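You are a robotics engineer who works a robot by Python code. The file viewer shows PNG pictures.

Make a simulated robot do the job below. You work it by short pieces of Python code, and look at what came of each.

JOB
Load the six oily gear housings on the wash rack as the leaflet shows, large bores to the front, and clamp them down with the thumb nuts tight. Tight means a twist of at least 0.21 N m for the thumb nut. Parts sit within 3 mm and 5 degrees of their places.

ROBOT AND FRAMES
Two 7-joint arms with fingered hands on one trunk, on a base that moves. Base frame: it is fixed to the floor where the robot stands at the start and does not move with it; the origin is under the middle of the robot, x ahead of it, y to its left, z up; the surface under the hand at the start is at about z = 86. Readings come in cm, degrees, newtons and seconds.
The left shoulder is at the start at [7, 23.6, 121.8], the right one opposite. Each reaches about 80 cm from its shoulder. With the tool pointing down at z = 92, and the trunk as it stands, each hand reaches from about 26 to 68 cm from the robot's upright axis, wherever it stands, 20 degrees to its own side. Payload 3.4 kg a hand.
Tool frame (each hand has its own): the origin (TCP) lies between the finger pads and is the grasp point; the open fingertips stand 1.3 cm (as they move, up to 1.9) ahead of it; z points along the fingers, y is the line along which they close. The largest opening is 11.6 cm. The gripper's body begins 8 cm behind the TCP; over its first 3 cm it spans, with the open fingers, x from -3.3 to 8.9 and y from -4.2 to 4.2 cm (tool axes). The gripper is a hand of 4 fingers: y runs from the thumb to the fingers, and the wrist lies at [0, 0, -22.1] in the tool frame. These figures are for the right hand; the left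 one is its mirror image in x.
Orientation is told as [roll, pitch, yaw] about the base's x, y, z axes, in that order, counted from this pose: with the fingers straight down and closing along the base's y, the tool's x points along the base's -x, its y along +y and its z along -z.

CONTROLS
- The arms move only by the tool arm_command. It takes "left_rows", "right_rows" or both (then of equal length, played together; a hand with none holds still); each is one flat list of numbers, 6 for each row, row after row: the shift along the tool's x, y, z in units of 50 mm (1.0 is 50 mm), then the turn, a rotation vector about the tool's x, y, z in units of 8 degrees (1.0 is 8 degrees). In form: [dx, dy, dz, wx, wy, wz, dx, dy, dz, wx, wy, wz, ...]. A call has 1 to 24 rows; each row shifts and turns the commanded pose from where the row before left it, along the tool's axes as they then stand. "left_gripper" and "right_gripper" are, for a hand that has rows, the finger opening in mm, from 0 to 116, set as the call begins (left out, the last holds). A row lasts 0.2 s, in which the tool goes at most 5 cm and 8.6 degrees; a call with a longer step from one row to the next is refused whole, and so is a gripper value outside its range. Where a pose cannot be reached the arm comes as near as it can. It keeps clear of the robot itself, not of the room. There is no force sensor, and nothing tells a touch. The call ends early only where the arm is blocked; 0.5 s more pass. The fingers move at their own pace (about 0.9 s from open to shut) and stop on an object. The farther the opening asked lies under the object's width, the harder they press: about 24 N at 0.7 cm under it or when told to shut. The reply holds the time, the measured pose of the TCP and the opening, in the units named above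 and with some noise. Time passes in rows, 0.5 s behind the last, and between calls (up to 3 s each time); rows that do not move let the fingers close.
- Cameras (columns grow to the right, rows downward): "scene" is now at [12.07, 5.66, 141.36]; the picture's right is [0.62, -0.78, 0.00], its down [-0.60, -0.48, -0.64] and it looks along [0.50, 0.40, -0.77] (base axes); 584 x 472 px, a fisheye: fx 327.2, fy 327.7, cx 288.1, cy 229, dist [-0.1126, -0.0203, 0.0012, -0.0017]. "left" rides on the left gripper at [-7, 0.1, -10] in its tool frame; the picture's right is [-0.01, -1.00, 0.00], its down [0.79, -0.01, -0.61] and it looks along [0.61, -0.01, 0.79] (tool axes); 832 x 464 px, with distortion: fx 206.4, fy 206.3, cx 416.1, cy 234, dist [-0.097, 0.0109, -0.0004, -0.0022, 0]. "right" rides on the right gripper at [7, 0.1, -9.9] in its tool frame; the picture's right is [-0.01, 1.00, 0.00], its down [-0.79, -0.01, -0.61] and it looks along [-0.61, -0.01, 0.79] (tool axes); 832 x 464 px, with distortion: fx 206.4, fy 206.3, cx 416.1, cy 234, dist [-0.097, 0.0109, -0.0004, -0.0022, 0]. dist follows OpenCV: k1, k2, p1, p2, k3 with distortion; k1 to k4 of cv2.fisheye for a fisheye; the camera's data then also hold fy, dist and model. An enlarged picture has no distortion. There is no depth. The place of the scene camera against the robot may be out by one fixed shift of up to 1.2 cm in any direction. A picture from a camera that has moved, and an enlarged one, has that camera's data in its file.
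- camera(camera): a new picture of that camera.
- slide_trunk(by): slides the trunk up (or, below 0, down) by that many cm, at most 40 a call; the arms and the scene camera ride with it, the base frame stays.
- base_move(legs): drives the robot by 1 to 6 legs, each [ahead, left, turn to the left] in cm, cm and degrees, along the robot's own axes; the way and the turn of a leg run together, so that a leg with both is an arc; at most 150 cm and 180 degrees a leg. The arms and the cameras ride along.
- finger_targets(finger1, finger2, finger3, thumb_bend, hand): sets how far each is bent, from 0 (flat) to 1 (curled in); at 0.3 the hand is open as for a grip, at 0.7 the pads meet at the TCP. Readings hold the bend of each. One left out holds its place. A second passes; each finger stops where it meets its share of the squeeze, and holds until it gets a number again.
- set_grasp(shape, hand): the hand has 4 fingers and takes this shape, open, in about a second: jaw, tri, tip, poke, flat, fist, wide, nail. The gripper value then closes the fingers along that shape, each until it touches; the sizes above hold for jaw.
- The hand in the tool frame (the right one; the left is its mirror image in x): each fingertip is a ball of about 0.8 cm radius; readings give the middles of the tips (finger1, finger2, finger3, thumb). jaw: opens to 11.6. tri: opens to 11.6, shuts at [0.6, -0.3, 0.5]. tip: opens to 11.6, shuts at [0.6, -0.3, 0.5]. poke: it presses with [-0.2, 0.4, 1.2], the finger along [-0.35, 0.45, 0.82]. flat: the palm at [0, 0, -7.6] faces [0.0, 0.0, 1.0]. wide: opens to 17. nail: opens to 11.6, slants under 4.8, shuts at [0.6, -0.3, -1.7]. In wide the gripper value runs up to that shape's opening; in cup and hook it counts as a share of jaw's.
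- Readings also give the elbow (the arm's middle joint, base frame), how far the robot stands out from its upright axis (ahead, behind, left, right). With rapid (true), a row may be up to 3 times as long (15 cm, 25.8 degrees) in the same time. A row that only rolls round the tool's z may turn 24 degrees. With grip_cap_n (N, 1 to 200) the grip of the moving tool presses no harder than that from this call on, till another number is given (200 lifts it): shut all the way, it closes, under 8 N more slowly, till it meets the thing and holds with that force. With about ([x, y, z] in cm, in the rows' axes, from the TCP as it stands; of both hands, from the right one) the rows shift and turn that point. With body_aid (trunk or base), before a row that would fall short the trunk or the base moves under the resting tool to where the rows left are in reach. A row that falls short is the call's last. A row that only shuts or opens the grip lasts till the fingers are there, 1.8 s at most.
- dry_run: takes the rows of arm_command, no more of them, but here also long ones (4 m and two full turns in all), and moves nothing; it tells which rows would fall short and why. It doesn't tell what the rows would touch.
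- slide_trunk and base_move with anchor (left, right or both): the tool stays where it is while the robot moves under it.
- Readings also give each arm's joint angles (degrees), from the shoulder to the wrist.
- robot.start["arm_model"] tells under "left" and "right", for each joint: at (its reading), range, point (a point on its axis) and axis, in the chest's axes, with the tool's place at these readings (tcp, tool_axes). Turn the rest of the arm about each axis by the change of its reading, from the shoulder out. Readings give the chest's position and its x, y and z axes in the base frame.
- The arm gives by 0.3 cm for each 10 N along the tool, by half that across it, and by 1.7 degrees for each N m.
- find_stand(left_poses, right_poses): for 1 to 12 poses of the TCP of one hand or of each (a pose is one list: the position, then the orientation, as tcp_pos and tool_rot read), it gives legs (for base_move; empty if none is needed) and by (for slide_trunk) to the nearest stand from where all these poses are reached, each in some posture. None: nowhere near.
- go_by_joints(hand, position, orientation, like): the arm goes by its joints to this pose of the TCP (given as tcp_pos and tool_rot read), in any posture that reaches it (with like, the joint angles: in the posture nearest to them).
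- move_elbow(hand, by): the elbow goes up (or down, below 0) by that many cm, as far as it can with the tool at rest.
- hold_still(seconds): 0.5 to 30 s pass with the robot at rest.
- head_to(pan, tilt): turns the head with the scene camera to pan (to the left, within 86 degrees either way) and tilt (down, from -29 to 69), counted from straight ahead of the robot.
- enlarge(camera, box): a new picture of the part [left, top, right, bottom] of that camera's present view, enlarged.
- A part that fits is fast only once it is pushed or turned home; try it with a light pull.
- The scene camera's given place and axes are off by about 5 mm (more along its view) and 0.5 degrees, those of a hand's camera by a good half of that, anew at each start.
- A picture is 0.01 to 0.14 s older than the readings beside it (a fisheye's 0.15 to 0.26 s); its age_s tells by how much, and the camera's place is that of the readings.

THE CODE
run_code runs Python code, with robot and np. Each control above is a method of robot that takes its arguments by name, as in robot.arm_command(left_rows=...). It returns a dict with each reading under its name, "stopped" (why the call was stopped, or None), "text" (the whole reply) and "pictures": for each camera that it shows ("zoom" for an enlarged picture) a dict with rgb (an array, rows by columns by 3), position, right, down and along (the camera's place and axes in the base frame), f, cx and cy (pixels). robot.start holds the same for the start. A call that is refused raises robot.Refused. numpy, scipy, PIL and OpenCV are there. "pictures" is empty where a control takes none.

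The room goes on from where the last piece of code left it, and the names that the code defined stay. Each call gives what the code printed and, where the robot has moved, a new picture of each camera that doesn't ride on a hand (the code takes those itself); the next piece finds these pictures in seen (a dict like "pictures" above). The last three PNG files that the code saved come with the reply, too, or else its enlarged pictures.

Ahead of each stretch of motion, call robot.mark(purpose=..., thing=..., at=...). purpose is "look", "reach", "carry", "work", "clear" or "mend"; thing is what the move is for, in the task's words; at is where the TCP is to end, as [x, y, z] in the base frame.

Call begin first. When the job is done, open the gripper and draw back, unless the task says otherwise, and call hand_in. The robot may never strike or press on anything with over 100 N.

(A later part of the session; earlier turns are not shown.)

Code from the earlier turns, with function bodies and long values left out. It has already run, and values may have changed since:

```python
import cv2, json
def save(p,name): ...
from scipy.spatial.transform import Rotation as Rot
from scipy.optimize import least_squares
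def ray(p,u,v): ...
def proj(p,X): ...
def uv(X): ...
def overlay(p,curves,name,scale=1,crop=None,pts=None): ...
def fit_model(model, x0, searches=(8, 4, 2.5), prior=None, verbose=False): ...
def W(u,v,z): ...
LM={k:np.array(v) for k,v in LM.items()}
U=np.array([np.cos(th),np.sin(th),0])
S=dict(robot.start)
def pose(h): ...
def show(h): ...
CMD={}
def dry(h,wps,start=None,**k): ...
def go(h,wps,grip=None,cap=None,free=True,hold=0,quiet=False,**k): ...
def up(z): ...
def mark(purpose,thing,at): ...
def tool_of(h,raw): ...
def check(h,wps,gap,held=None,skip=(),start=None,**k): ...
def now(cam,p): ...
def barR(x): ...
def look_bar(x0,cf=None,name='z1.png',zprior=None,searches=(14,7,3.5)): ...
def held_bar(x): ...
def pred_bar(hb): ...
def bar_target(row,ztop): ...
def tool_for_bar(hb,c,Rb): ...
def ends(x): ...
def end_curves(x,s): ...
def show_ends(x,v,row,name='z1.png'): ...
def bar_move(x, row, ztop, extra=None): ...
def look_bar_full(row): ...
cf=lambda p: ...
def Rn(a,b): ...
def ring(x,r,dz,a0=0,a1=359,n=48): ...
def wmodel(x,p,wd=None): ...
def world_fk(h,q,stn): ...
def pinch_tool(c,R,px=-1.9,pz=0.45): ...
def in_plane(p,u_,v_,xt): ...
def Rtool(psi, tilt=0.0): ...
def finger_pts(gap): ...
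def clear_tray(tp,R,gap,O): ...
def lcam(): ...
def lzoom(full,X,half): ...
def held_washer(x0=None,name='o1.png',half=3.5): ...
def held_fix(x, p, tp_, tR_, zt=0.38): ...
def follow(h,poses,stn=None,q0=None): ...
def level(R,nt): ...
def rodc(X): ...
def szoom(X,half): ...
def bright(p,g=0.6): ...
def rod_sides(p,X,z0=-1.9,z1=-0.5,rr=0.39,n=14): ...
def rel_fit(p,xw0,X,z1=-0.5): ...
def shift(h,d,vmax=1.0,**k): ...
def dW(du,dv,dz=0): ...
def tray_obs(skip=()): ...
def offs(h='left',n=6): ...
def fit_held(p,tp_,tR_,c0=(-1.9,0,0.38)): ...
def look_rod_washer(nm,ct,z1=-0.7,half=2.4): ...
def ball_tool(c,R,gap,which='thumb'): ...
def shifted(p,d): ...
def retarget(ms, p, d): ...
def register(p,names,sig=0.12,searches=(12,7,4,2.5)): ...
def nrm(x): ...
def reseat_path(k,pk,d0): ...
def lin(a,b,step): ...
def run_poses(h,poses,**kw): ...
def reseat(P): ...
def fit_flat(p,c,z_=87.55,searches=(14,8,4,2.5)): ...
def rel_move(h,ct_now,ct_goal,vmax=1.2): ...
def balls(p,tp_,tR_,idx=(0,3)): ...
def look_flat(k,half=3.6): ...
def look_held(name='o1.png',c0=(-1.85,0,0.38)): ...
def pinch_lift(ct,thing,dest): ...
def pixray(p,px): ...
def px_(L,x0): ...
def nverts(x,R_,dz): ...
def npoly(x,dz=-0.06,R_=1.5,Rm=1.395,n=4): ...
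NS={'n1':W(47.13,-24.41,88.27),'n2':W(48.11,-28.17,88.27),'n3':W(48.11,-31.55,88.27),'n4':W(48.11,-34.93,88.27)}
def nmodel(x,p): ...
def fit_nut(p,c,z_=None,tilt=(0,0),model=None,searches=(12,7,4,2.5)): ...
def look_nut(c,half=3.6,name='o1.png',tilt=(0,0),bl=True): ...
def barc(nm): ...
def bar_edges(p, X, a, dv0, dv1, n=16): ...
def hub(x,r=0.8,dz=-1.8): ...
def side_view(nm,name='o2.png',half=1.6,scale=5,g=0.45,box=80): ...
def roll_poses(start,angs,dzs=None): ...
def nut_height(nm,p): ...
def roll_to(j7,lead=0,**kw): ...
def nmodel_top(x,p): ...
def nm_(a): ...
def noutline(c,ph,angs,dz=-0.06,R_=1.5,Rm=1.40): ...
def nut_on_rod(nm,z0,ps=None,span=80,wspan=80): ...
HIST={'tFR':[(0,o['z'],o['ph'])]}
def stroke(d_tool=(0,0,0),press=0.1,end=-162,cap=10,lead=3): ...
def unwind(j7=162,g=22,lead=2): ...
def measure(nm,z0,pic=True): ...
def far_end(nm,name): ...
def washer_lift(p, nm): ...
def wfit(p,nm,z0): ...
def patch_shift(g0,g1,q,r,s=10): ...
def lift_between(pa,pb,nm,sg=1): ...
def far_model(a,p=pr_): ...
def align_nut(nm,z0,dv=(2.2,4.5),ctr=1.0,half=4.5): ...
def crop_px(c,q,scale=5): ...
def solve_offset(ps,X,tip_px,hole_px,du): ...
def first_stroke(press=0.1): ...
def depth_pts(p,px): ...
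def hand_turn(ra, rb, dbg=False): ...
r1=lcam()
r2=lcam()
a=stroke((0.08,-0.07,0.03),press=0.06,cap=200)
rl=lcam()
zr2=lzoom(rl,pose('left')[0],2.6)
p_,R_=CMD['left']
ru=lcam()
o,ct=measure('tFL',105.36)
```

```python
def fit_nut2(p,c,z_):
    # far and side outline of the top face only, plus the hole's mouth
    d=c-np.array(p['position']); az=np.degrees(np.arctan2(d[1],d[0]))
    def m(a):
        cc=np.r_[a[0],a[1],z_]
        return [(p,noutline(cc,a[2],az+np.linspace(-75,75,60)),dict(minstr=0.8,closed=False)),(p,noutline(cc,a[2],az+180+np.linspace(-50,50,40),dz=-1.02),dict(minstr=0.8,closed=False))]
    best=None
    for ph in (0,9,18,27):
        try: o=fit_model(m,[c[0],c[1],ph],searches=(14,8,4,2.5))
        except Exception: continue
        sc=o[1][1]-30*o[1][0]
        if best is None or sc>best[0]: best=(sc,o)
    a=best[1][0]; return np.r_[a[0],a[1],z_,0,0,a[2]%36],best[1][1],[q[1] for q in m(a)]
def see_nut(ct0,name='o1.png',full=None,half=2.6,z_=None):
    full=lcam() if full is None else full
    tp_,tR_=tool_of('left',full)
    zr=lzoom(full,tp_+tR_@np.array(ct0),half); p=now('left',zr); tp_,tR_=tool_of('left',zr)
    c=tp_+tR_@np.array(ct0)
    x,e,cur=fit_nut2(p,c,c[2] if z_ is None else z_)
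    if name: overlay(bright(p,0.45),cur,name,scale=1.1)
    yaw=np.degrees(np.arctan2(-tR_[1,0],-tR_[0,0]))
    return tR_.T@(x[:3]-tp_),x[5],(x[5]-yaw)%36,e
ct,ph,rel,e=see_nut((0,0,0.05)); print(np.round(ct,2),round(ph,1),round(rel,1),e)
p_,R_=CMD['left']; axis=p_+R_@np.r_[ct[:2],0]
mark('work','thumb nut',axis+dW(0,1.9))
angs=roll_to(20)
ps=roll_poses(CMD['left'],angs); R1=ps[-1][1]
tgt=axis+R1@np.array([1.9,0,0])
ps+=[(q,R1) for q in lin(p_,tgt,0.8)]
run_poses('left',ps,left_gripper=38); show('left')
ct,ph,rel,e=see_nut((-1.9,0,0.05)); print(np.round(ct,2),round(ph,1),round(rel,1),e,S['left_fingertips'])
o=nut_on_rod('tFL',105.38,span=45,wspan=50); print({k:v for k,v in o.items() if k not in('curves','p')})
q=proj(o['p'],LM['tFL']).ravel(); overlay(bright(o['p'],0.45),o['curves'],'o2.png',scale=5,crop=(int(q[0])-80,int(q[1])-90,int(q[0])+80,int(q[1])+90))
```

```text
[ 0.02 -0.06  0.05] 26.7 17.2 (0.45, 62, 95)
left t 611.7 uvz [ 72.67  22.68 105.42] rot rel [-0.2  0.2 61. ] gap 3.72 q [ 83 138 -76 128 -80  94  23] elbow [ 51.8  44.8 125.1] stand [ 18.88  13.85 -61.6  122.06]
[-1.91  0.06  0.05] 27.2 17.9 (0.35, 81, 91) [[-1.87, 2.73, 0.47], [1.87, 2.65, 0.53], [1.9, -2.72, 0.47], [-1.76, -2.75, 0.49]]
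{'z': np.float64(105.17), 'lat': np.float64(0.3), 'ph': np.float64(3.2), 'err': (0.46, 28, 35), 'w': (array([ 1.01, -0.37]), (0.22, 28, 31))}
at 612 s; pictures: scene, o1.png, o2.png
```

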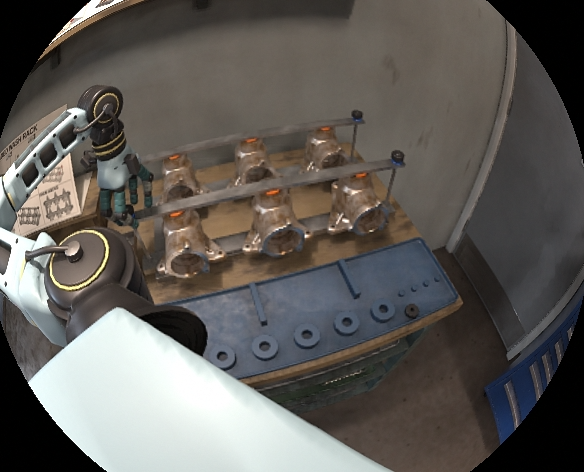

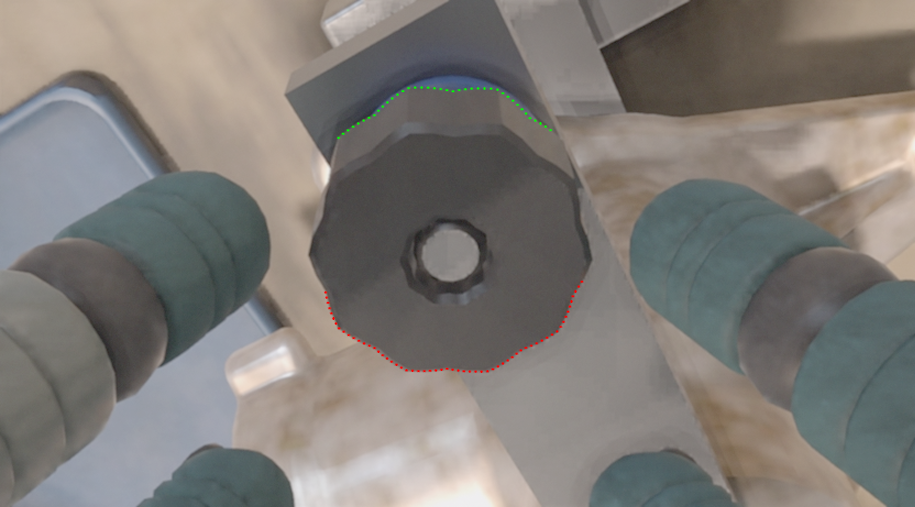

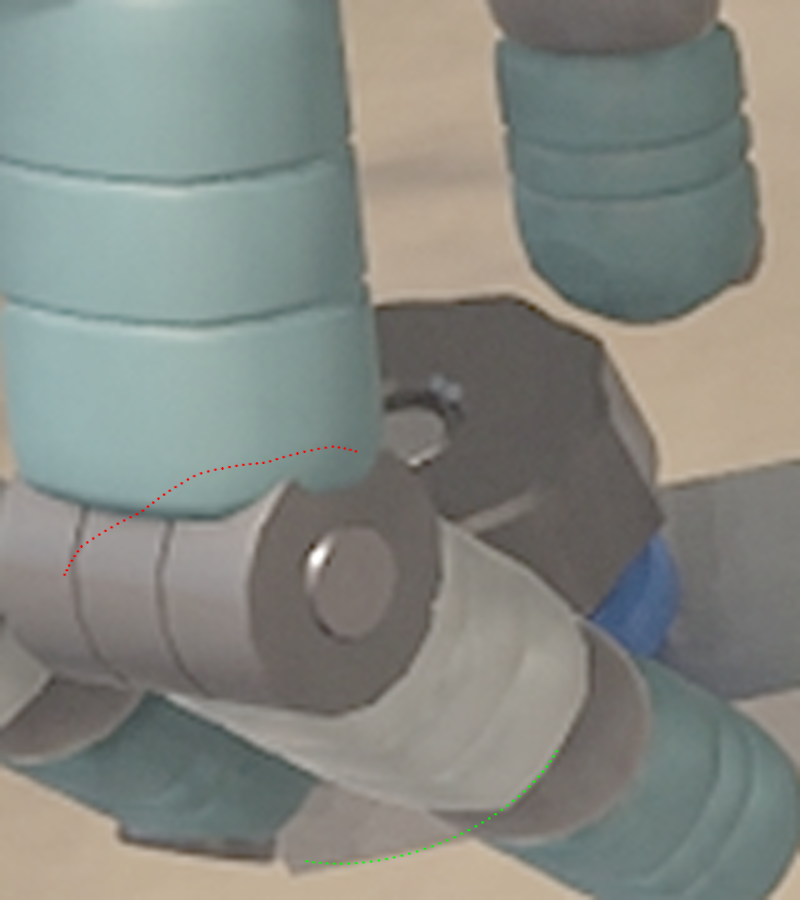

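```python
def turn_about(ct,angs):
    p_,R_=CMD['left']; c=p_+R_@np.r_[ct[:2],0]; out=[]
    for a in angs:
        R_=R_@Rot.from_euler('z',a,degrees=True).as_matrix(); out.append((c-R_@np.r_[ct[:2],0],R_))
    return out
def lag(): return np.round(Rot.from_matrix(CMD['left'][1].T@pose('left')[1]).as_rotvec(degrees=True),2), np.round(CMD['left'][1].T@(pose('left')[0]-CMD['left'][0]),2)
r0=lcam(); print('free',lag())
p_,R_=CMD['left']
run_poses('left',[(p_,R_)]*4,left_gripper=0,grip_cap_n=200)
r1=lcam(); print(S['left_fingertips'],hand_turn(r0,r1),lag())
ct1,ph,rel,e=see_nut((-1.9,0,0.05),name='o3.png',full=r1); print(np.round(ct1,2),round(ph,1),round(rel,1),e)
axisT=np.array([-1.9,0.05,0])
last=ph
for i in range(2):
    run_poses('left',turn_about(axisT,[8,8,8]))
    r2=lcam(); ct1,ph,rel,e=see_nut((-1.9,0,0.05),name='o%d.png'%(i+1),full=r2)
    print('turned',round((last-ph+6)%36-6,1),np.round(ct1,2),'rel',round(rel,1),e,lag(),S['left_fingertips']); last=ph
```

```text
free (array([ 0.2,  0.2, -0. ]), array([ 0.5 , -0.13,  0.15]))
[[-1.96, 1.78, 0.38], [1.9, 0.48, 0.44], [1.88, -0.49, 0.27], [-1.75, -1.97, 0.29]] (array([-0.04,  0.07, -0.01, -0.01,  0.05,  0.06]), 0.131, 441) (array([ 0.2,  0.2, -0. ]), array([ 0.49, -0.08,  0.19]))
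[-1.9   0.01  0.05] 27.8 18.5 (0.49, 72, 91)
turned 18.5 [-1.92  0.03  0.05] rel 23.7 (0.75, 57, 93) (array([ 0. ,  0.2, -0.5]), array([ 0.39, -0.22,  0.13])) [[-1.96, 1.78, 0.38], [1.9, 0.48, 0.44], [1.88, -0.49, 0.27], [-1.87, -1.87, 0.28]]
turned 21.8 [-1.92  0.02  0.05] rel 25.6 (0.32, 52, 90) (array([-0.2,  0.1, -0.6]), array([ 0.32, -0.35,  0.15])) [[-1.96, 1.78, 0.38], [1.9, 0.48, 0.44], [1.88, -0.49, 0.27], [-1.87, -1.87, 0.28]]
at 616 s; pictures: scene, o3.png, o1.png, o2.png
```

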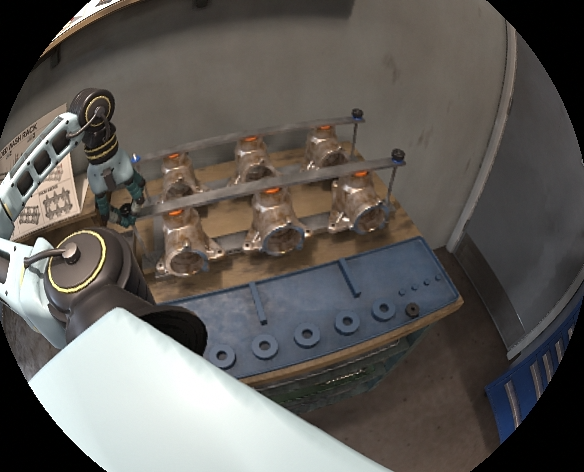

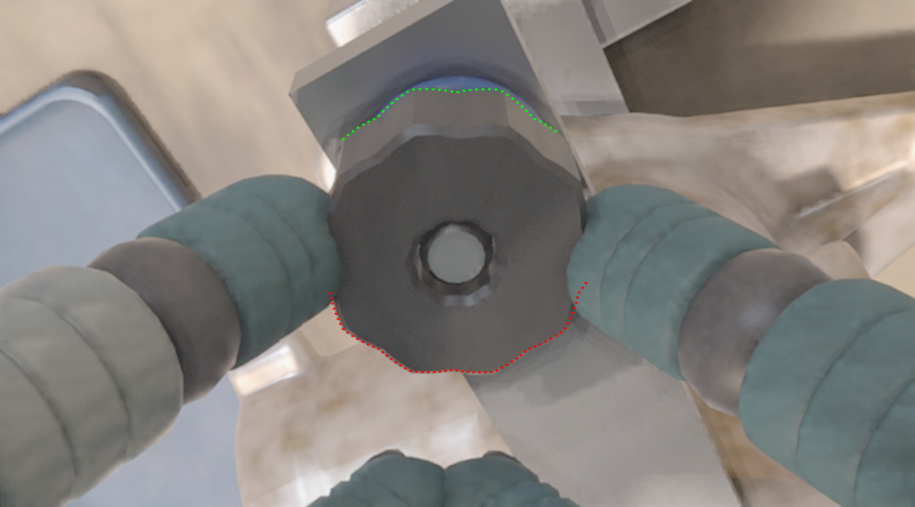

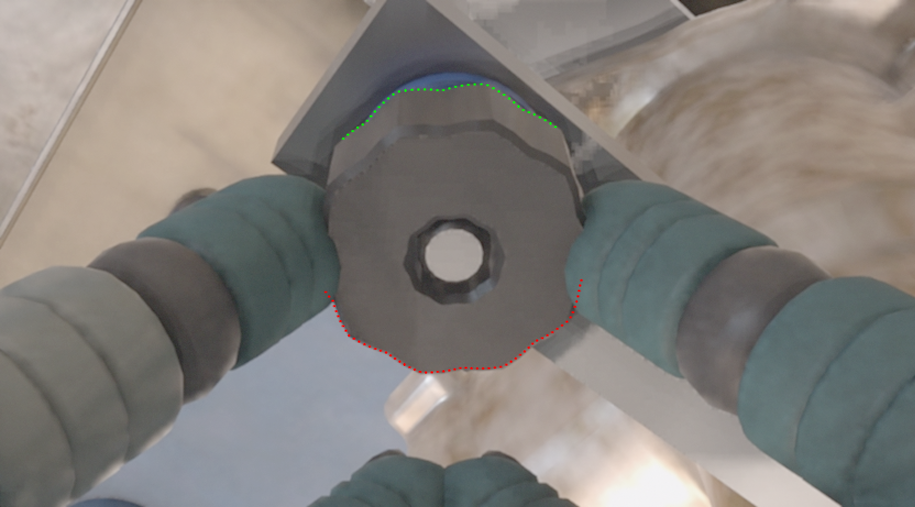

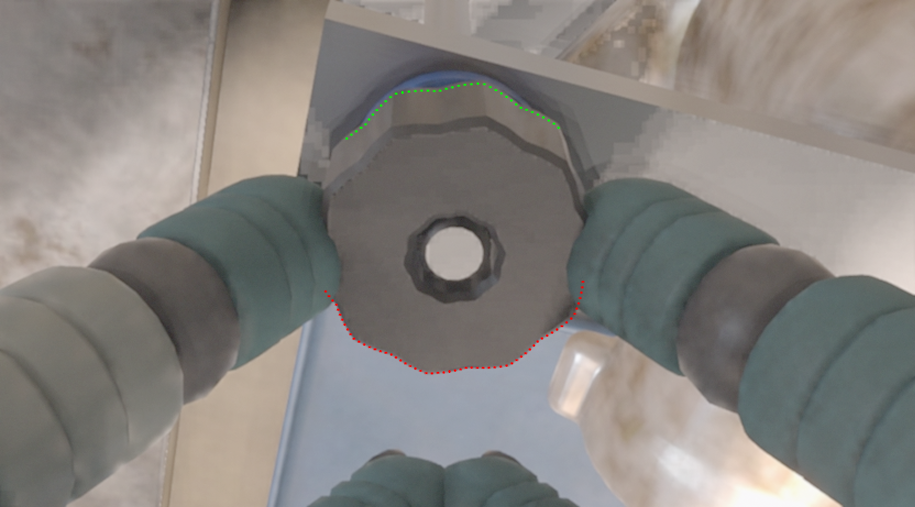

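```python
LOG={'tFL':[18.5,21.8]}
for i in range(4):
    run_poses('left',turn_about(axisT,[8,8,8]))
    r2=lcam(); ct1,ph,rel,e=see_nut((-1.9,0,0.05),name='o1.png',full=r2)
    dturn=(last-ph+6)%36-6; LOG['tFL'].append(round(dturn,1)); last=ph
    print('turned',round(dturn,1),np.round(ct1,2),'rel',round(rel,1),e,lag(),S['left_fingertips'],S['left_joint angles'][6])
    if dturn<14: break
```

```text
turned 20.6 [-1.98  0.05  0.05] rel 29.2 (0.41, 67, 94) (array([ 0. ,  0.2, -0.7]), array([ 0.07, -0.39,  0.09])) [[-1.86, 1.94, 0.43], [1.9, 0.48, 0.44], [1.88, -0.49, 0.27], [-1.87, -1.87, 0.28]] -50.9
turned -2.6 [-1.95  0.    0.05] rel 19.8 (1.01, 21, 43) (array([-0.2,  0.4, -0.5]), array([ 0.54, -0.26,  0.07])) [[-1.84, 1.75, 0.4], [1.9, 0.48, 0.44], [1.88, -0.49, 0.27], [-1.8, -1.61, 0.3]] -76.5
at 620 s; pictures: scene, o1.png
```

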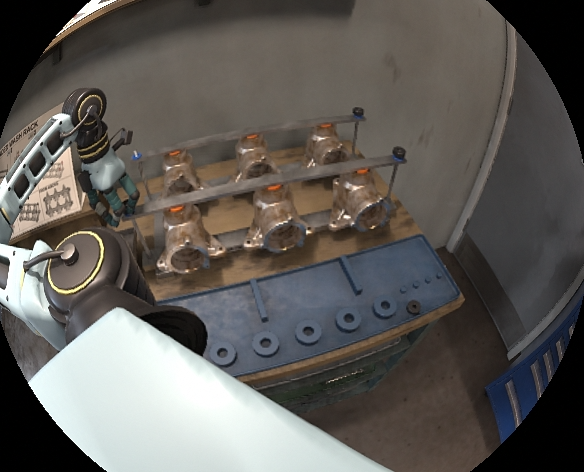

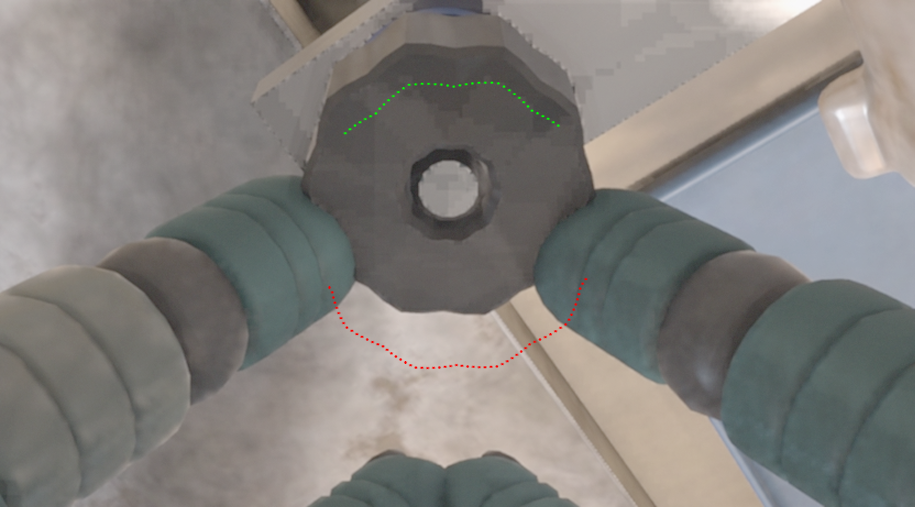

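```python
p_,R_=CMD['left']
mark('clear','thumb nut',p_+up(2.8))
run_poses('left',[(p_,R_)]*2,left_gripper=38)
ru=lcam(); print('spring-back',hand_turn(r2,ru),lag()); show('left')
best=None
for x0 in (-2.6,-2.3,-2.0):
    o_=see_nut((x0,0,0.05),name=None,full=ru)
    if best is None or o_[3][1]>best[3][1]: best=o_+(x0,)
ct1,ph2,rel,e=see_nut((best[4],0,0.05),name='o1.png',full=ru); print(np.round(ct1,2),'phase',round(ph2,1),'before last step',round((ph-2.6)%36,1),e)
```

```text
spring-back (array([-0.07, -0.47,  0.85, -0.9 , -0.1 , -0.03]), 0.806, 489) (array([-0.2, -0. ,  0. ]), array([-0.31, -0.46,  0.19]))
left t 621.5 uvz [ 72.08  25.36 105.38] rot rel [  0.2   0.  -35. ] gap 3.82 q [ 88 142 -76 128 -81  99 -77] elbow [ 49.9  45.6 122.3] stand [ 18.88  13.86 -61.6  121.02]
[-1.96  0.21  0.05] phase 3.9 before last step 3.0 (0.66, 70, 98)
at 621 s; pictures: scene, o1.png
```

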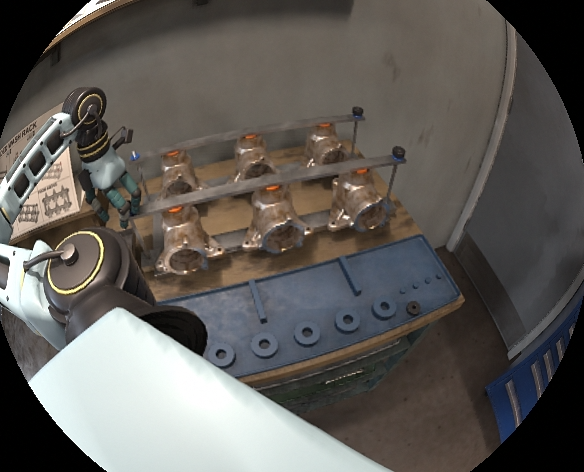

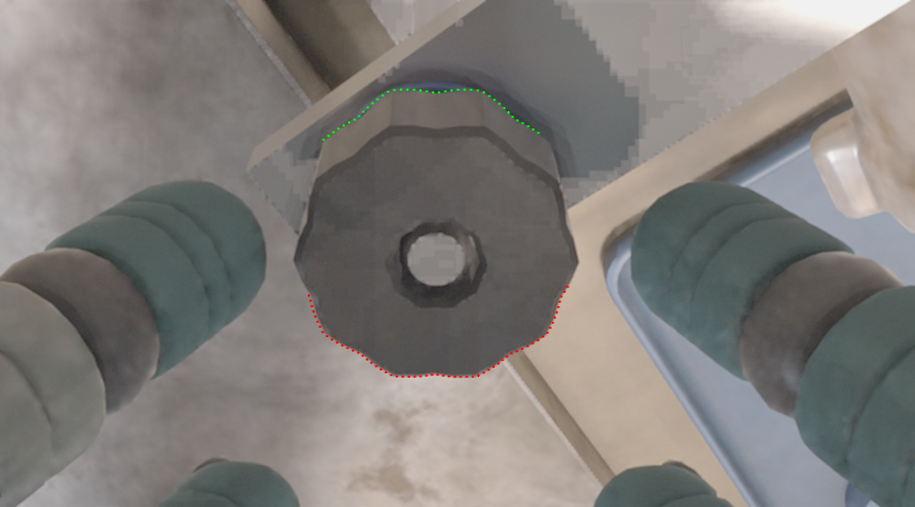

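```python
p_,R_=pose('left'); print(np.round(uv(p_)-uv(CMD['left'][0]),2))
CMD['left']=(CMD['left'][0]+0.8*(p_-CMD['left'][0]),CMD['left'][1])
p0,R0_=CMD['left']
R=Rtool(-90,0); tp=W(47.68,-24.41,88.35)
go('left',[(p0+up(2.8),R0_)])
o=nut_on_rod('tFL',105.38,span=45,wspan=50); print({k:v for k,v in o.items() if k not in('curves','p')})
q=proj(o['p'],LM['tFL']).ravel(); overlay(bright(o['p'],0.45),o['curves'],'o2.png',scale=5,crop=(int(q[0])-80,int(q[1])-90,int(q[0])+80,int(q[1])+90))
wps=[(W(64,4,107.5),Rtool(-60,0)),(W(52,-19,99),Rtool(-85,0)),(tp+up(2.6),R)]
check('left',wps,3.0); r=dry('left',wps); assert 'every row' in r['text']
mark('reach','thumb nut',tp)
go('left',wps,grip=17)
x,ct,p=look_nut(NS['n1'],half=4.5)
```

```text
[-0.01 -0.55 -0.19]
NOTE ["left joints allow a turn about the tool's z of: [90.0, -250.0]"]
3 rows; meas-cmd uvz [-0.3  -0.02 -0.13] rot [ 0.11 -0.2   0.  ]
left t 622.5 uvz [ 71.78  25.45 108.09] rot rel [  0.2  -0.1 -35. ] gap 3.82 q [ 88 142 -72 127 -79 102 -77] elbow [ 49.9  45.7 123.7] stand [ 18.88  13.85 -61.6  121.94]
{'z': np.float64(105.314), 'lat': np.float64(-0.15), 'ph': np.float64(20.4), 'err': (0.28, 39, 46), 'w': (array([-0.03,  0.17]), (0.14, 40, 40))}
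16 rows; near: {'rodFL': (1.8, [71, 23, 108]), 'H3': (3.0, [61, -2, 105])}
dry: every row is in reach
left fingertips at the last pose, as now bent (base frame): [[56.4, -7.1, 90.5], [54.9, -3.6, 90.5], [50.0, -5.5, 90.5], [51.3, -9.0, 90.4]]
NOTE ["left joints allow a turn about the tool's z of: [120.0, -240.0]"]
16 rows; meas-cmd uvz [-0.08  0.03 -0.17] rot [ 0.2 -0.4 -0. ]
left t 626.9 uvz [ 47.6  -24.38  90.78] rot rel [  0.4   0.2 -90. ] gap 1.75 q [  71   26  -82   91 -107   90  -55] elbow [ 63.    2.1 114.1] stand [ 18.88  13.85 -61.6  122.15]
nut [ 47.11 -24.34  88.27] phase 12.3 (0.62, 54, 88) in tool [ 0.   -0.54  2.59] [[-1.81, 1.57, 0.51], [1.9, 1.63, 0.42], [1.83, -1.61, 0.39], [-1.9, -1.54, 0.44]]
at 627 s; pictures: scene, o2.png, o1.png
```

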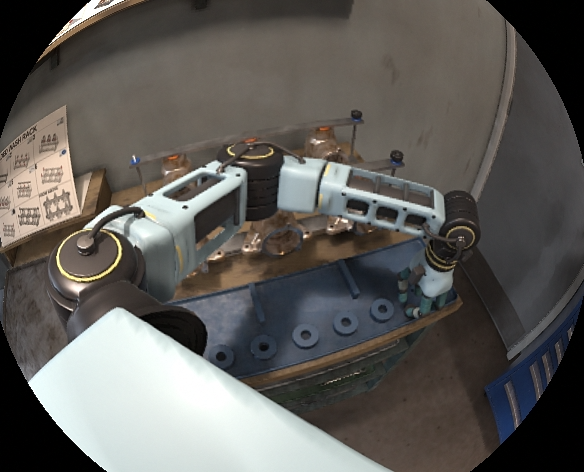

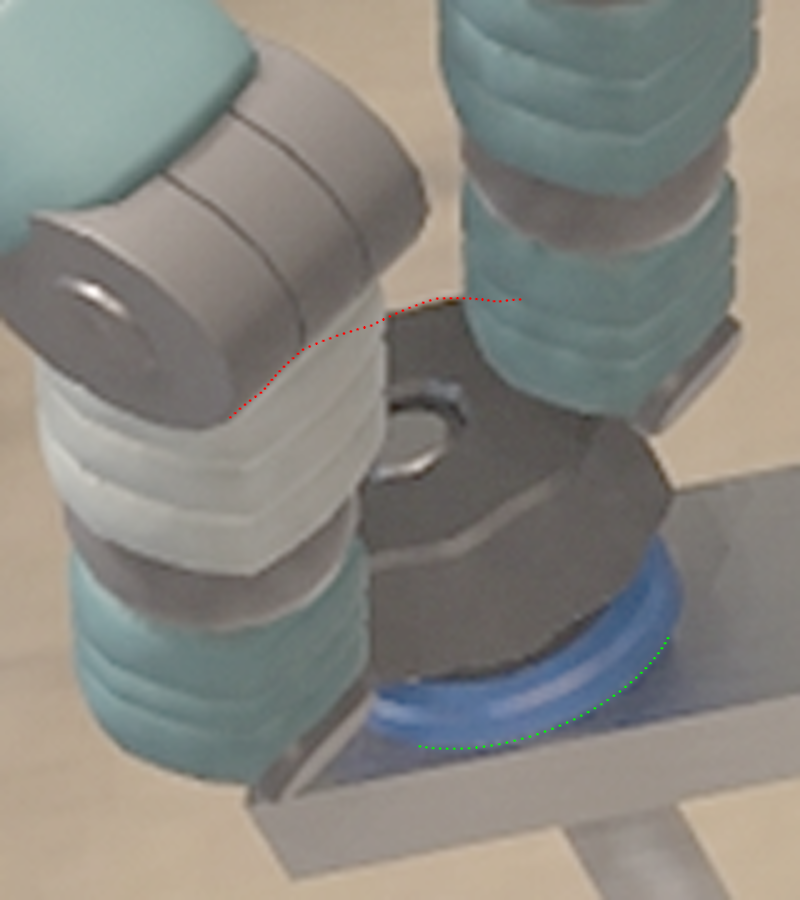

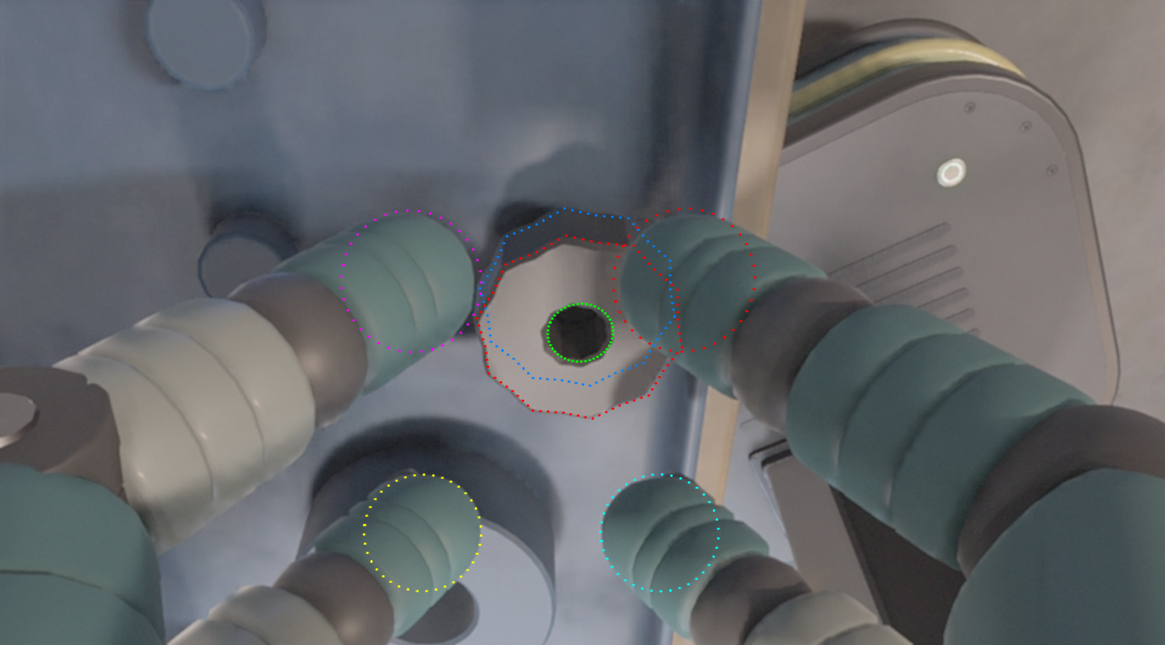

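```python
p_,R_=CMD['left']; d=R_@(ct-np.array([0.0,-0.5,0.12]))
a=p_+np.r_[d[:2],-1.0]; b=p_+d
run_poses('left',[(q,R_) for q in [a]+lin(a,b,0.5)])
x,ct,p=look_nut(NS['n1']); show('left')
```

```text
nut [ 47.11 -24.39  88.27] phase 17.1 (0.96, 48, 90) in tool [ 0.05 -0.57  0.12] [[-1.81, 1.57, 0.51], [1.9, 1.63, 0.42], [1.93, -1.69, 0.43], [-1.89, -1.71, 0.47]]
left t 628.1 uvz [ 47.59 -24.44  88.51] rot rel [  0.4   0.3 -90. ] gap 1.76 q [  69   26  -84   89 -109   87  -55] elbow [ 62.6   2.1 113.2] stand [ 18.88  13.85 -61.6  122.15]
at 628 s; pictures: scene, o1.png
```

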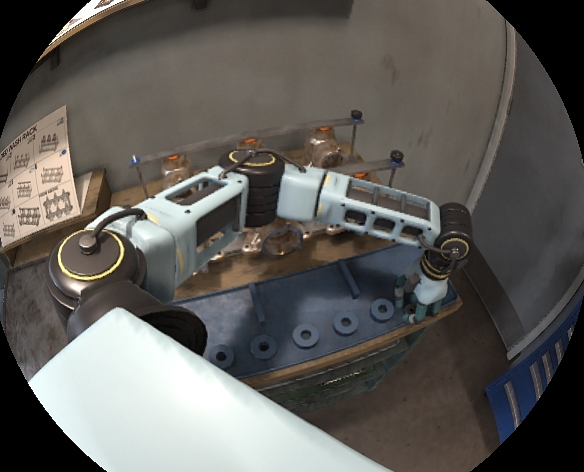

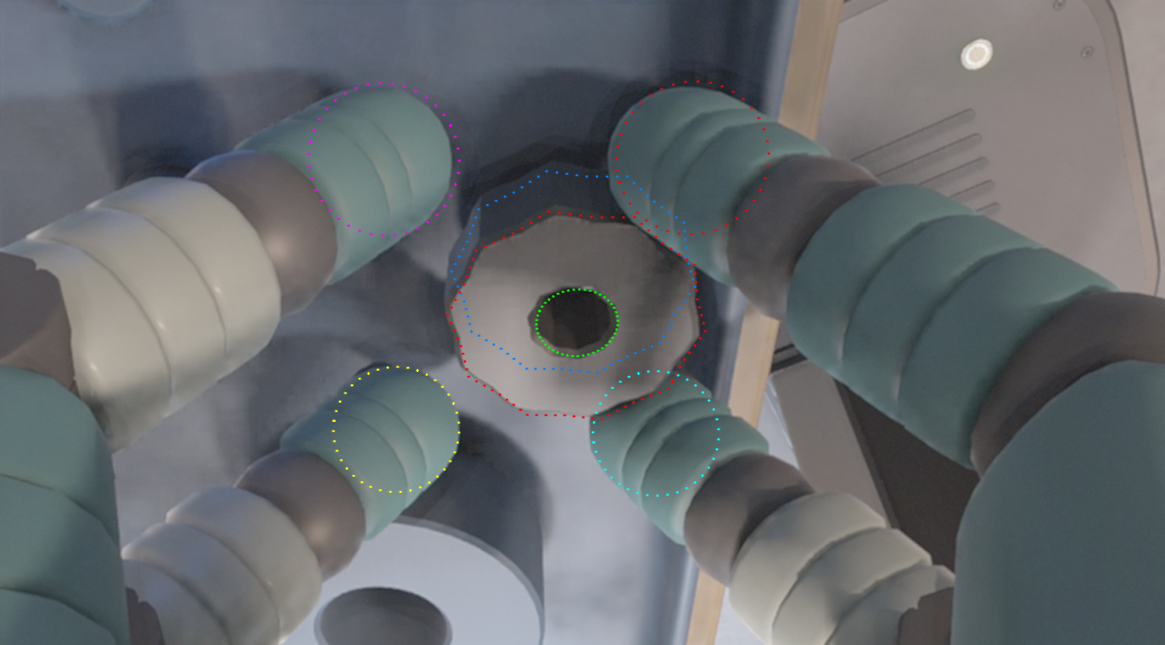

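```python
p_,R_=CMD['left']
run_poses('left',[(p_,R_)]*7,left_gripper=0,grip_cap_n=6)
print(S['time'],S['left_fingertips'],S['left_finger_gap'])
zr=lzoom(lcam(),NS['n1'],3.6); save(bright(now('left',zr),0.55),'o2.png')
ft=np.array(S['left_fingertips'])
if max(ft[0,1]-ft[3,1],ft[1,1]-ft[2,1])<2.0:
    mark('carry','thumb nut',LM['tBL']+up(0.6))
    shift('left',up(2.4),0.8)
    x,ct2,p=look_nut(pose('left')[0]+pose('left')[1]@np.array([0,ft[:,1].mean(),0.08]),bl=False,half=2.8)
```

```text
629.7 [[-1.88, 0.72, 0.52], [1.93, 0.66, 0.44], [1.87, -0.82, 0.42], [-1.9, -0.65, 0.38]] 0.0
NOTE ["left joints allow a turn about the tool's z of: [120.0, -240.0]"]
4 rows; meas-cmd uvz [-0.03 -0.03 -0.06] rot [ 0.2 -0.4 -0. ]
left t 631.1 uvz [ 47.61 -24.44  90.82] rot rel [  0.4   0.2 -90. ] gap 0.0 q [  71   26  -82   91 -107   90  -55] elbow [ 62.7   1.7 114.4] stand [ 18.88  13.85 -61.6  122.15]
nut [ 47.73 -24.38  90.74] phase 19.1 (1.03, 42, 88) in tool [ 0.1  -0.04  0.21] [[-1.94, 0.72, 0.41], [1.93, 0.66, 0.44], [1.87, -0.82, 0.42], [-2.0, -0.69, 0.44]]
at 631 s; pictures: scene, o2.png, o1.png
```

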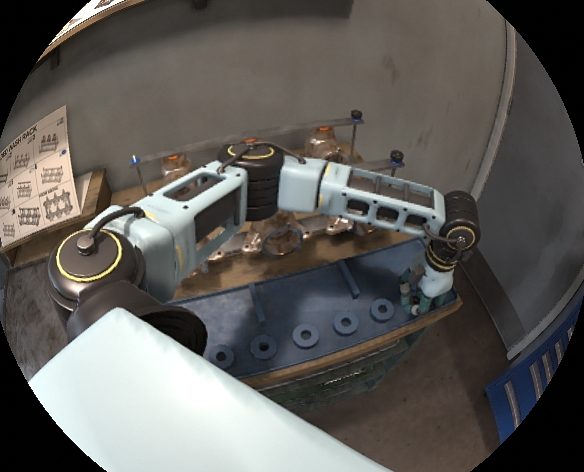

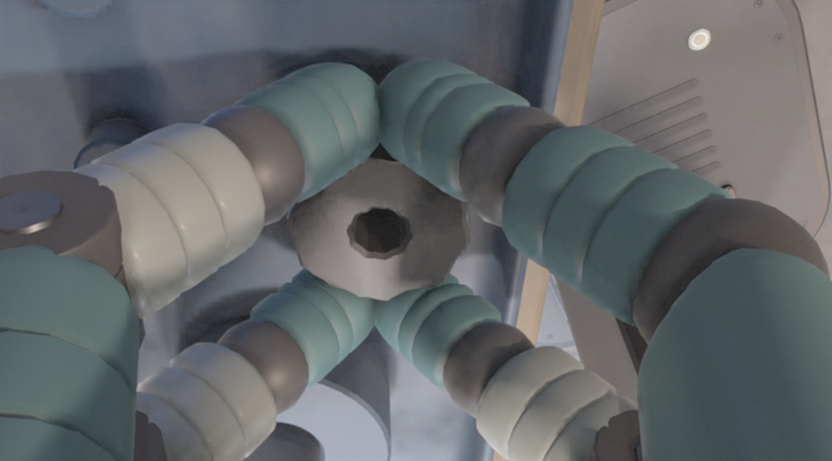

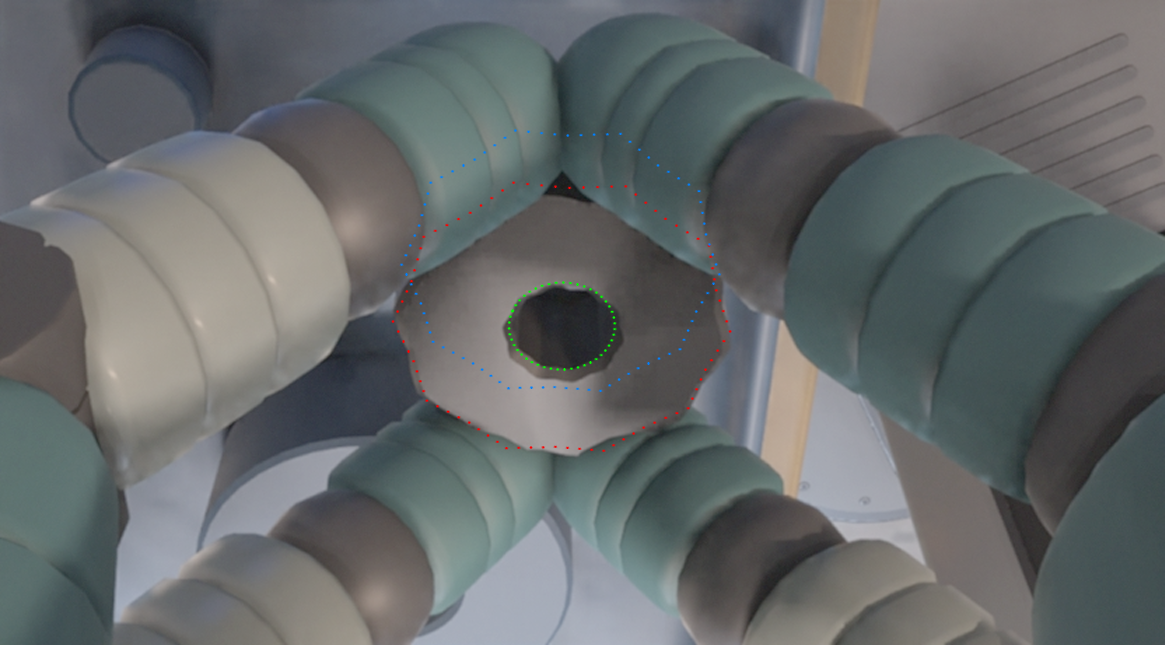

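```python
NS.pop('n1'); cn=np.array([0.05,-0.04,0.1])
R=Rtool(-74,0); t_=LM['tBL']+dW(0.1,-0.15,0.6+1.8)-R@cn
wps=[(W(53,-18,101),Rtool(-86,0)),(W(68,0,108.6),Rtool(-80,0)),(t_+up(0.8)+dW(-2.5,-2.5),R),(t_,R,2.0)]
check('left',wps,0.0); r=dry('left',wps); assert 'every row' in r['text']
mark('carry','thumb nut',LM['tBL']+up(0.6))
go('left',wps,acc=1.4)
o,c=align_nut('tBL',107.7)
```

```text
20 rows; near: {'rodBL': (1.8, [93, 24, 108]), 'H3': (3.9, [63, -6, 106]), 'wallshelf': (3.3, [93, 24, 108]), 'riser': (3.5, [93, 24, 108])}
dry: every row is in reach
left fingertips at the last pose, as now bent (base frame): [[80.5, 54.2, 107.5], [78.2, 57.2, 107.5], [77.0, 56.3, 107.5], [79.4, 53.2, 107.5]]
NOTE ["left joints allow a turn about the tool's z of: [30.0, -310.0]"]
20 rows; meas-cmd uvz [-0.08 -0.04 -0.14] rot [0.1  0.03 0.  ]
left t 636.3 uvz [ 93.18  24.29 107.67] rot rel [  0.    0.1 -74. ] gap 0.0 q [  77  103  -65   67  -92  102 -138] elbow [ 65.   34.8 123.8] stand [ 18.88  13.85 -61.6  121.67]
{'z': np.float64(107.693), 'lat': np.float64(-0.17), 'ph': np.float64(29.1), 'err': (0.13, 50, 50), 'w': (array([-0.01,  0.13]), (0.13, 40, 40))} sdir [-0.26  0.97]
bar (array([0.28]), (1.08, 15, 31)) rod u 93.39 nut [ 93.22  24.35 107.71] (0.86, 43, 78) [ 0.03 -0.11  0.1 ]
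at 636 s; pictures: scene, o2.png, o1.png
```

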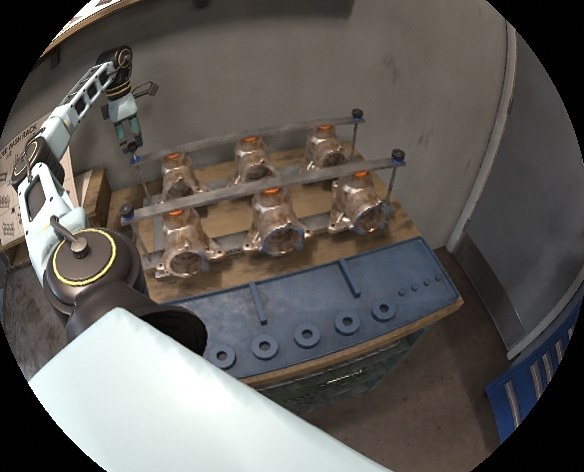

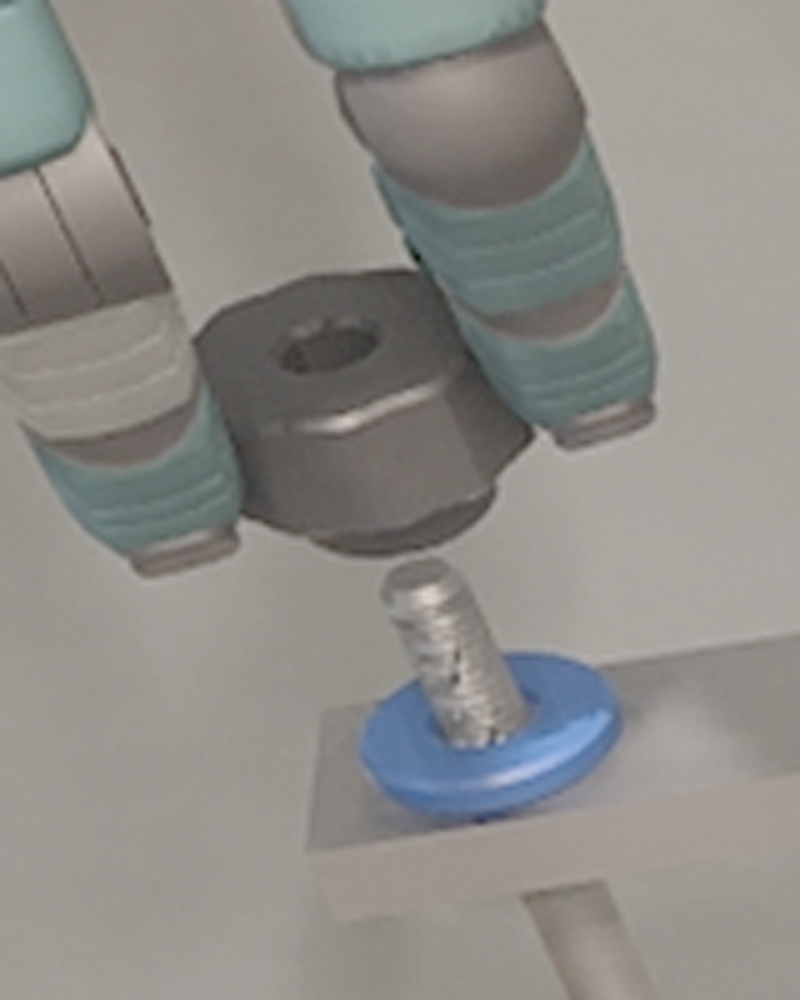

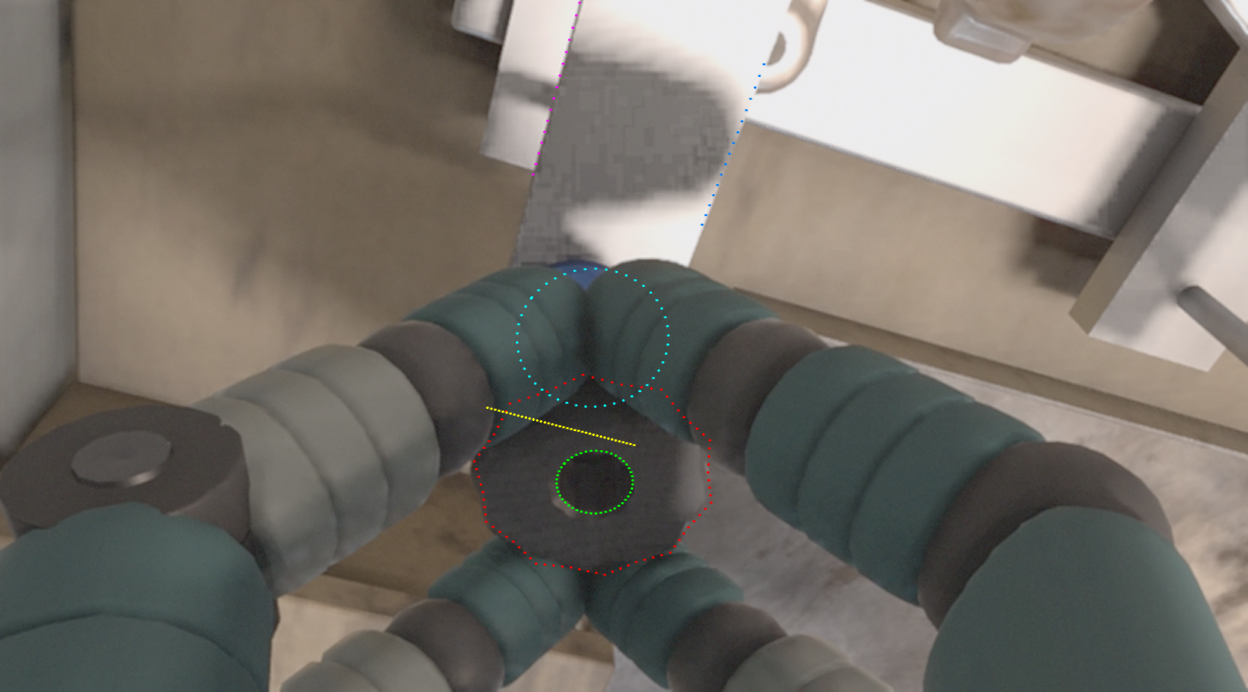

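```python
off=solve_offset(o['p'],LM['tBL'],crop_px(c,(420,578)),crop_px(c,(328,350)),-0.15); print('top',off)
off2=solve_offset(o['p'],LM['tBL'],crop_px(c,(420,578)),crop_px(c,(401,512)),-0.15); print('hub',off2)
m=(off+off2)/2
shift('left',dW(0.14,-0.85*m[1],-(off[2]-107.25)),0.25)
o,c=align_nut('tBL',107.25)
```

```text
top [ -0.15  -0.16 107.84]
hub [ -0.15  -0.14 106.11]
NOTE ["left joints allow a turn about the tool's z of: [30.0, -310.0]"]
3 rows; meas-cmd uvz [-0.12  0.07 -0.02] rot [0.1  0.03 0.  ]
left t 637.3 uvz [ 93.28  24.52 107.2 ] rot rel [  0.    0.1 -74. ] gap 0.0 q [  76  103  -66   66  -92  101 -138] elbow [ 65.2  34.7 123.8] stand [ 18.88  13.85 -61.6  121.67]
{'z': np.float64(107.32), 'lat': np.float64(-0.17), 'ph': np.float64(28.8), 'err': (0.11, 49, 50), 'w': (array([-0.01,  0.13]), (0.13, 40, 40))} sdir [-0.26  0.97]
bar (array([0.28]), (0.48, 25, 30)) rod u 93.39 nut [ 93.31  24.5  107.08] (0.88, 44, 78) [ 0.05 -0.12  0.1 ]
at 637 s; pictures: scene, o2.png, o1.png
```

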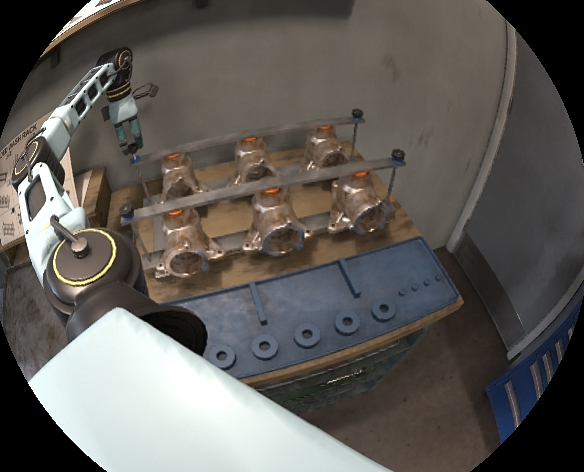

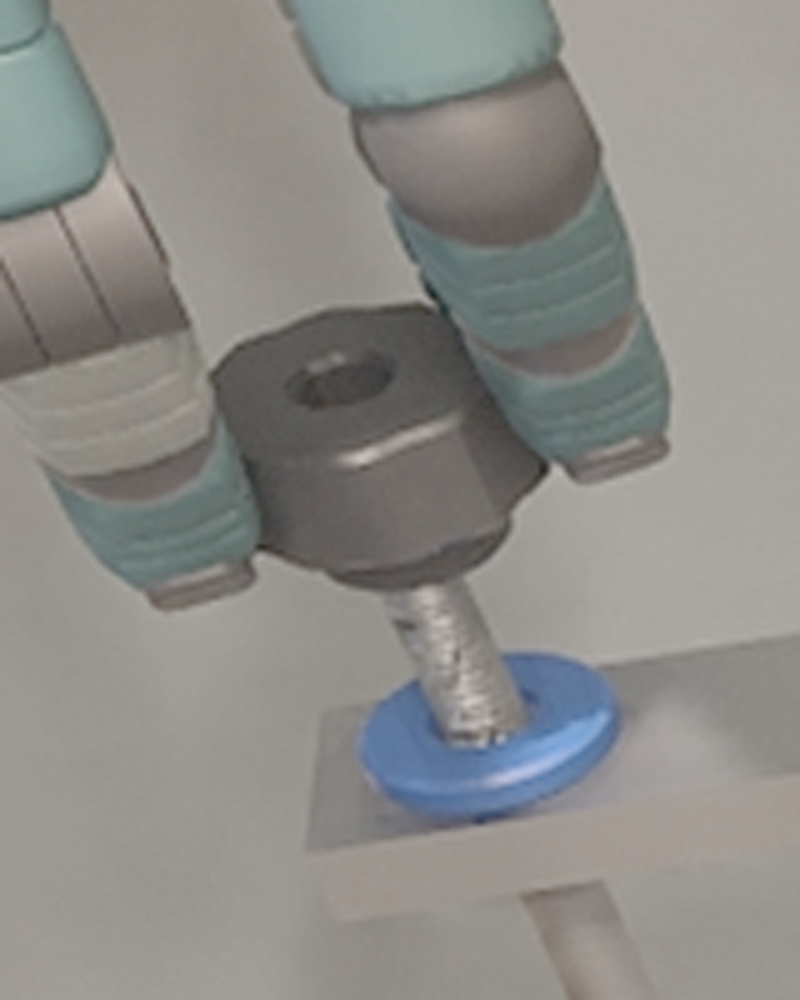

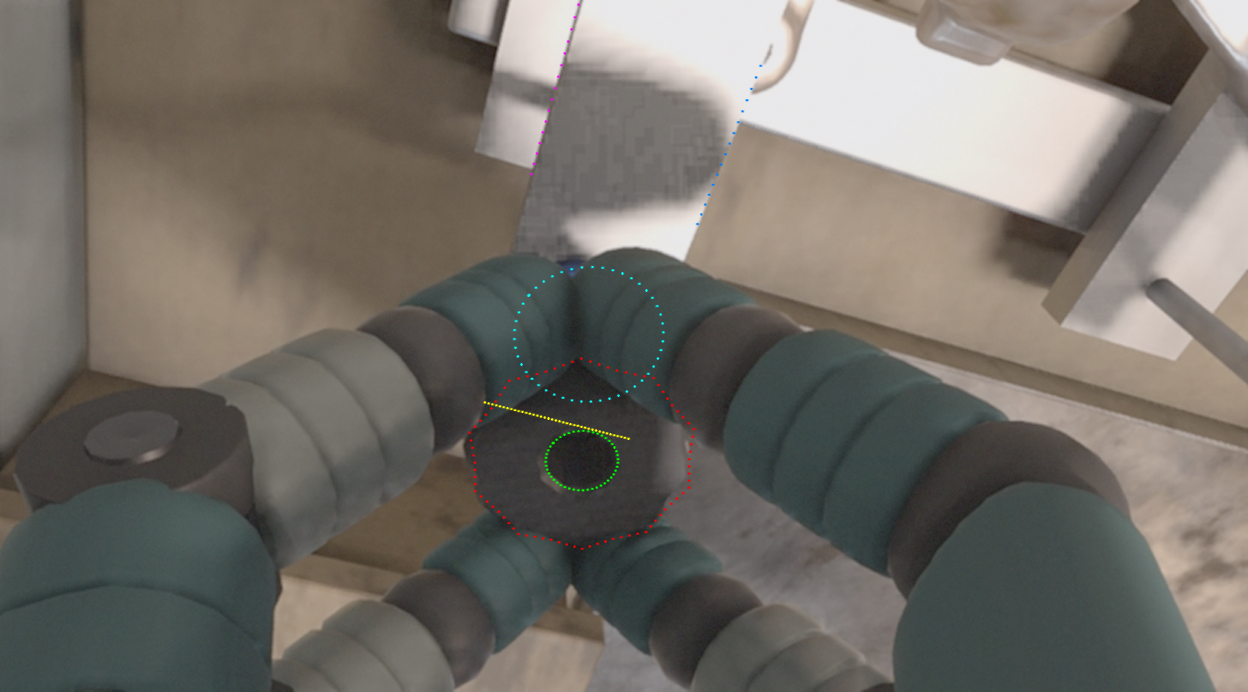

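```python
off=solve_offset(o['p'],LM['tBL'],crop_px(c,(420,578)),crop_px(c,(342,383)),-0.04); print('top',off)
assert abs(off[1])<0.25
p_,R_=CMD['left']; a=p_+dW(0.03,-0.9*off[1],-0.05); b=a+up(-(107.3-0.05-105.88))
run_poses('left',[(q,R_) for q in [a]+lin(a,b,0.26)])
show('left')
o=nut_on_rod('tBL',105.95,span=45,wspan=50); print({k:v for k,v in o.items() if k not in('curves','p')})
q=proj(o['p'],LM['tBL']).ravel(); overlay(bright(o['p'],0.45),o['curves'],'o2.png',scale=5,crop=(int(q[0])-80,int(q[1])-90,int(q[0])+80,int(q[1])+90))
if o['z']<106.1:
    HIST['tBL']=[(0,o['z'],o['ph'])]
    mark('work','thumb nut',LM['tBL']+up(0.1))
    run_poses('left',roll_poses(CMD['left'],[7,12,6],[-0.08,0,0]))
    unwind()
    o,ct=measure('tBL',105.88); HIST['tBL'].append((25,o['z'],o['ph'])); print(o['w']); show('left')
```

```text
top [ -0.04  -0.12 107.43]
left t 639.1 uvz [ 93.16  24.55 106.33] rot rel [  0.1   0.  -74. ] gap 0.0 q [  76  103  -68   67  -90   99 -138] elbow [ 65.1  35.  123.8] stand [ 18.88  13.85 -61.6  121.67]
{'z': np.float64(105.888), 'lat': np.float64(-0.02), 'ph': np.float64(16.9), 'err': (0.11, 50, 50), 'w': (array([-0.  ,  0.13]), (0.12, 40, 40))}
t 645.1 nut z 105.904 ph 35.9 lat -0.03 (0.29, 43, 45) | hand ph 0.5 in tool [-0.26 -0.01 -0.11] (0.55, 77, 112) tcp z 105.72 j7 161.9
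(array([0.02, 0.12]), (0.27, 32, 34))
left t 645.1 uvz [ 93.31  24.61 105.81] rot rel [  -0.1   -0.1 -134. ] gap 2.13 q [ 78 103 -70  67 -91  99 162] elbow [ 65.   35.1 123.6] stand [ 18.88  13.85 -61.6  121.85]
at 645 s; pictures: scene, o2.png, o1.png
```

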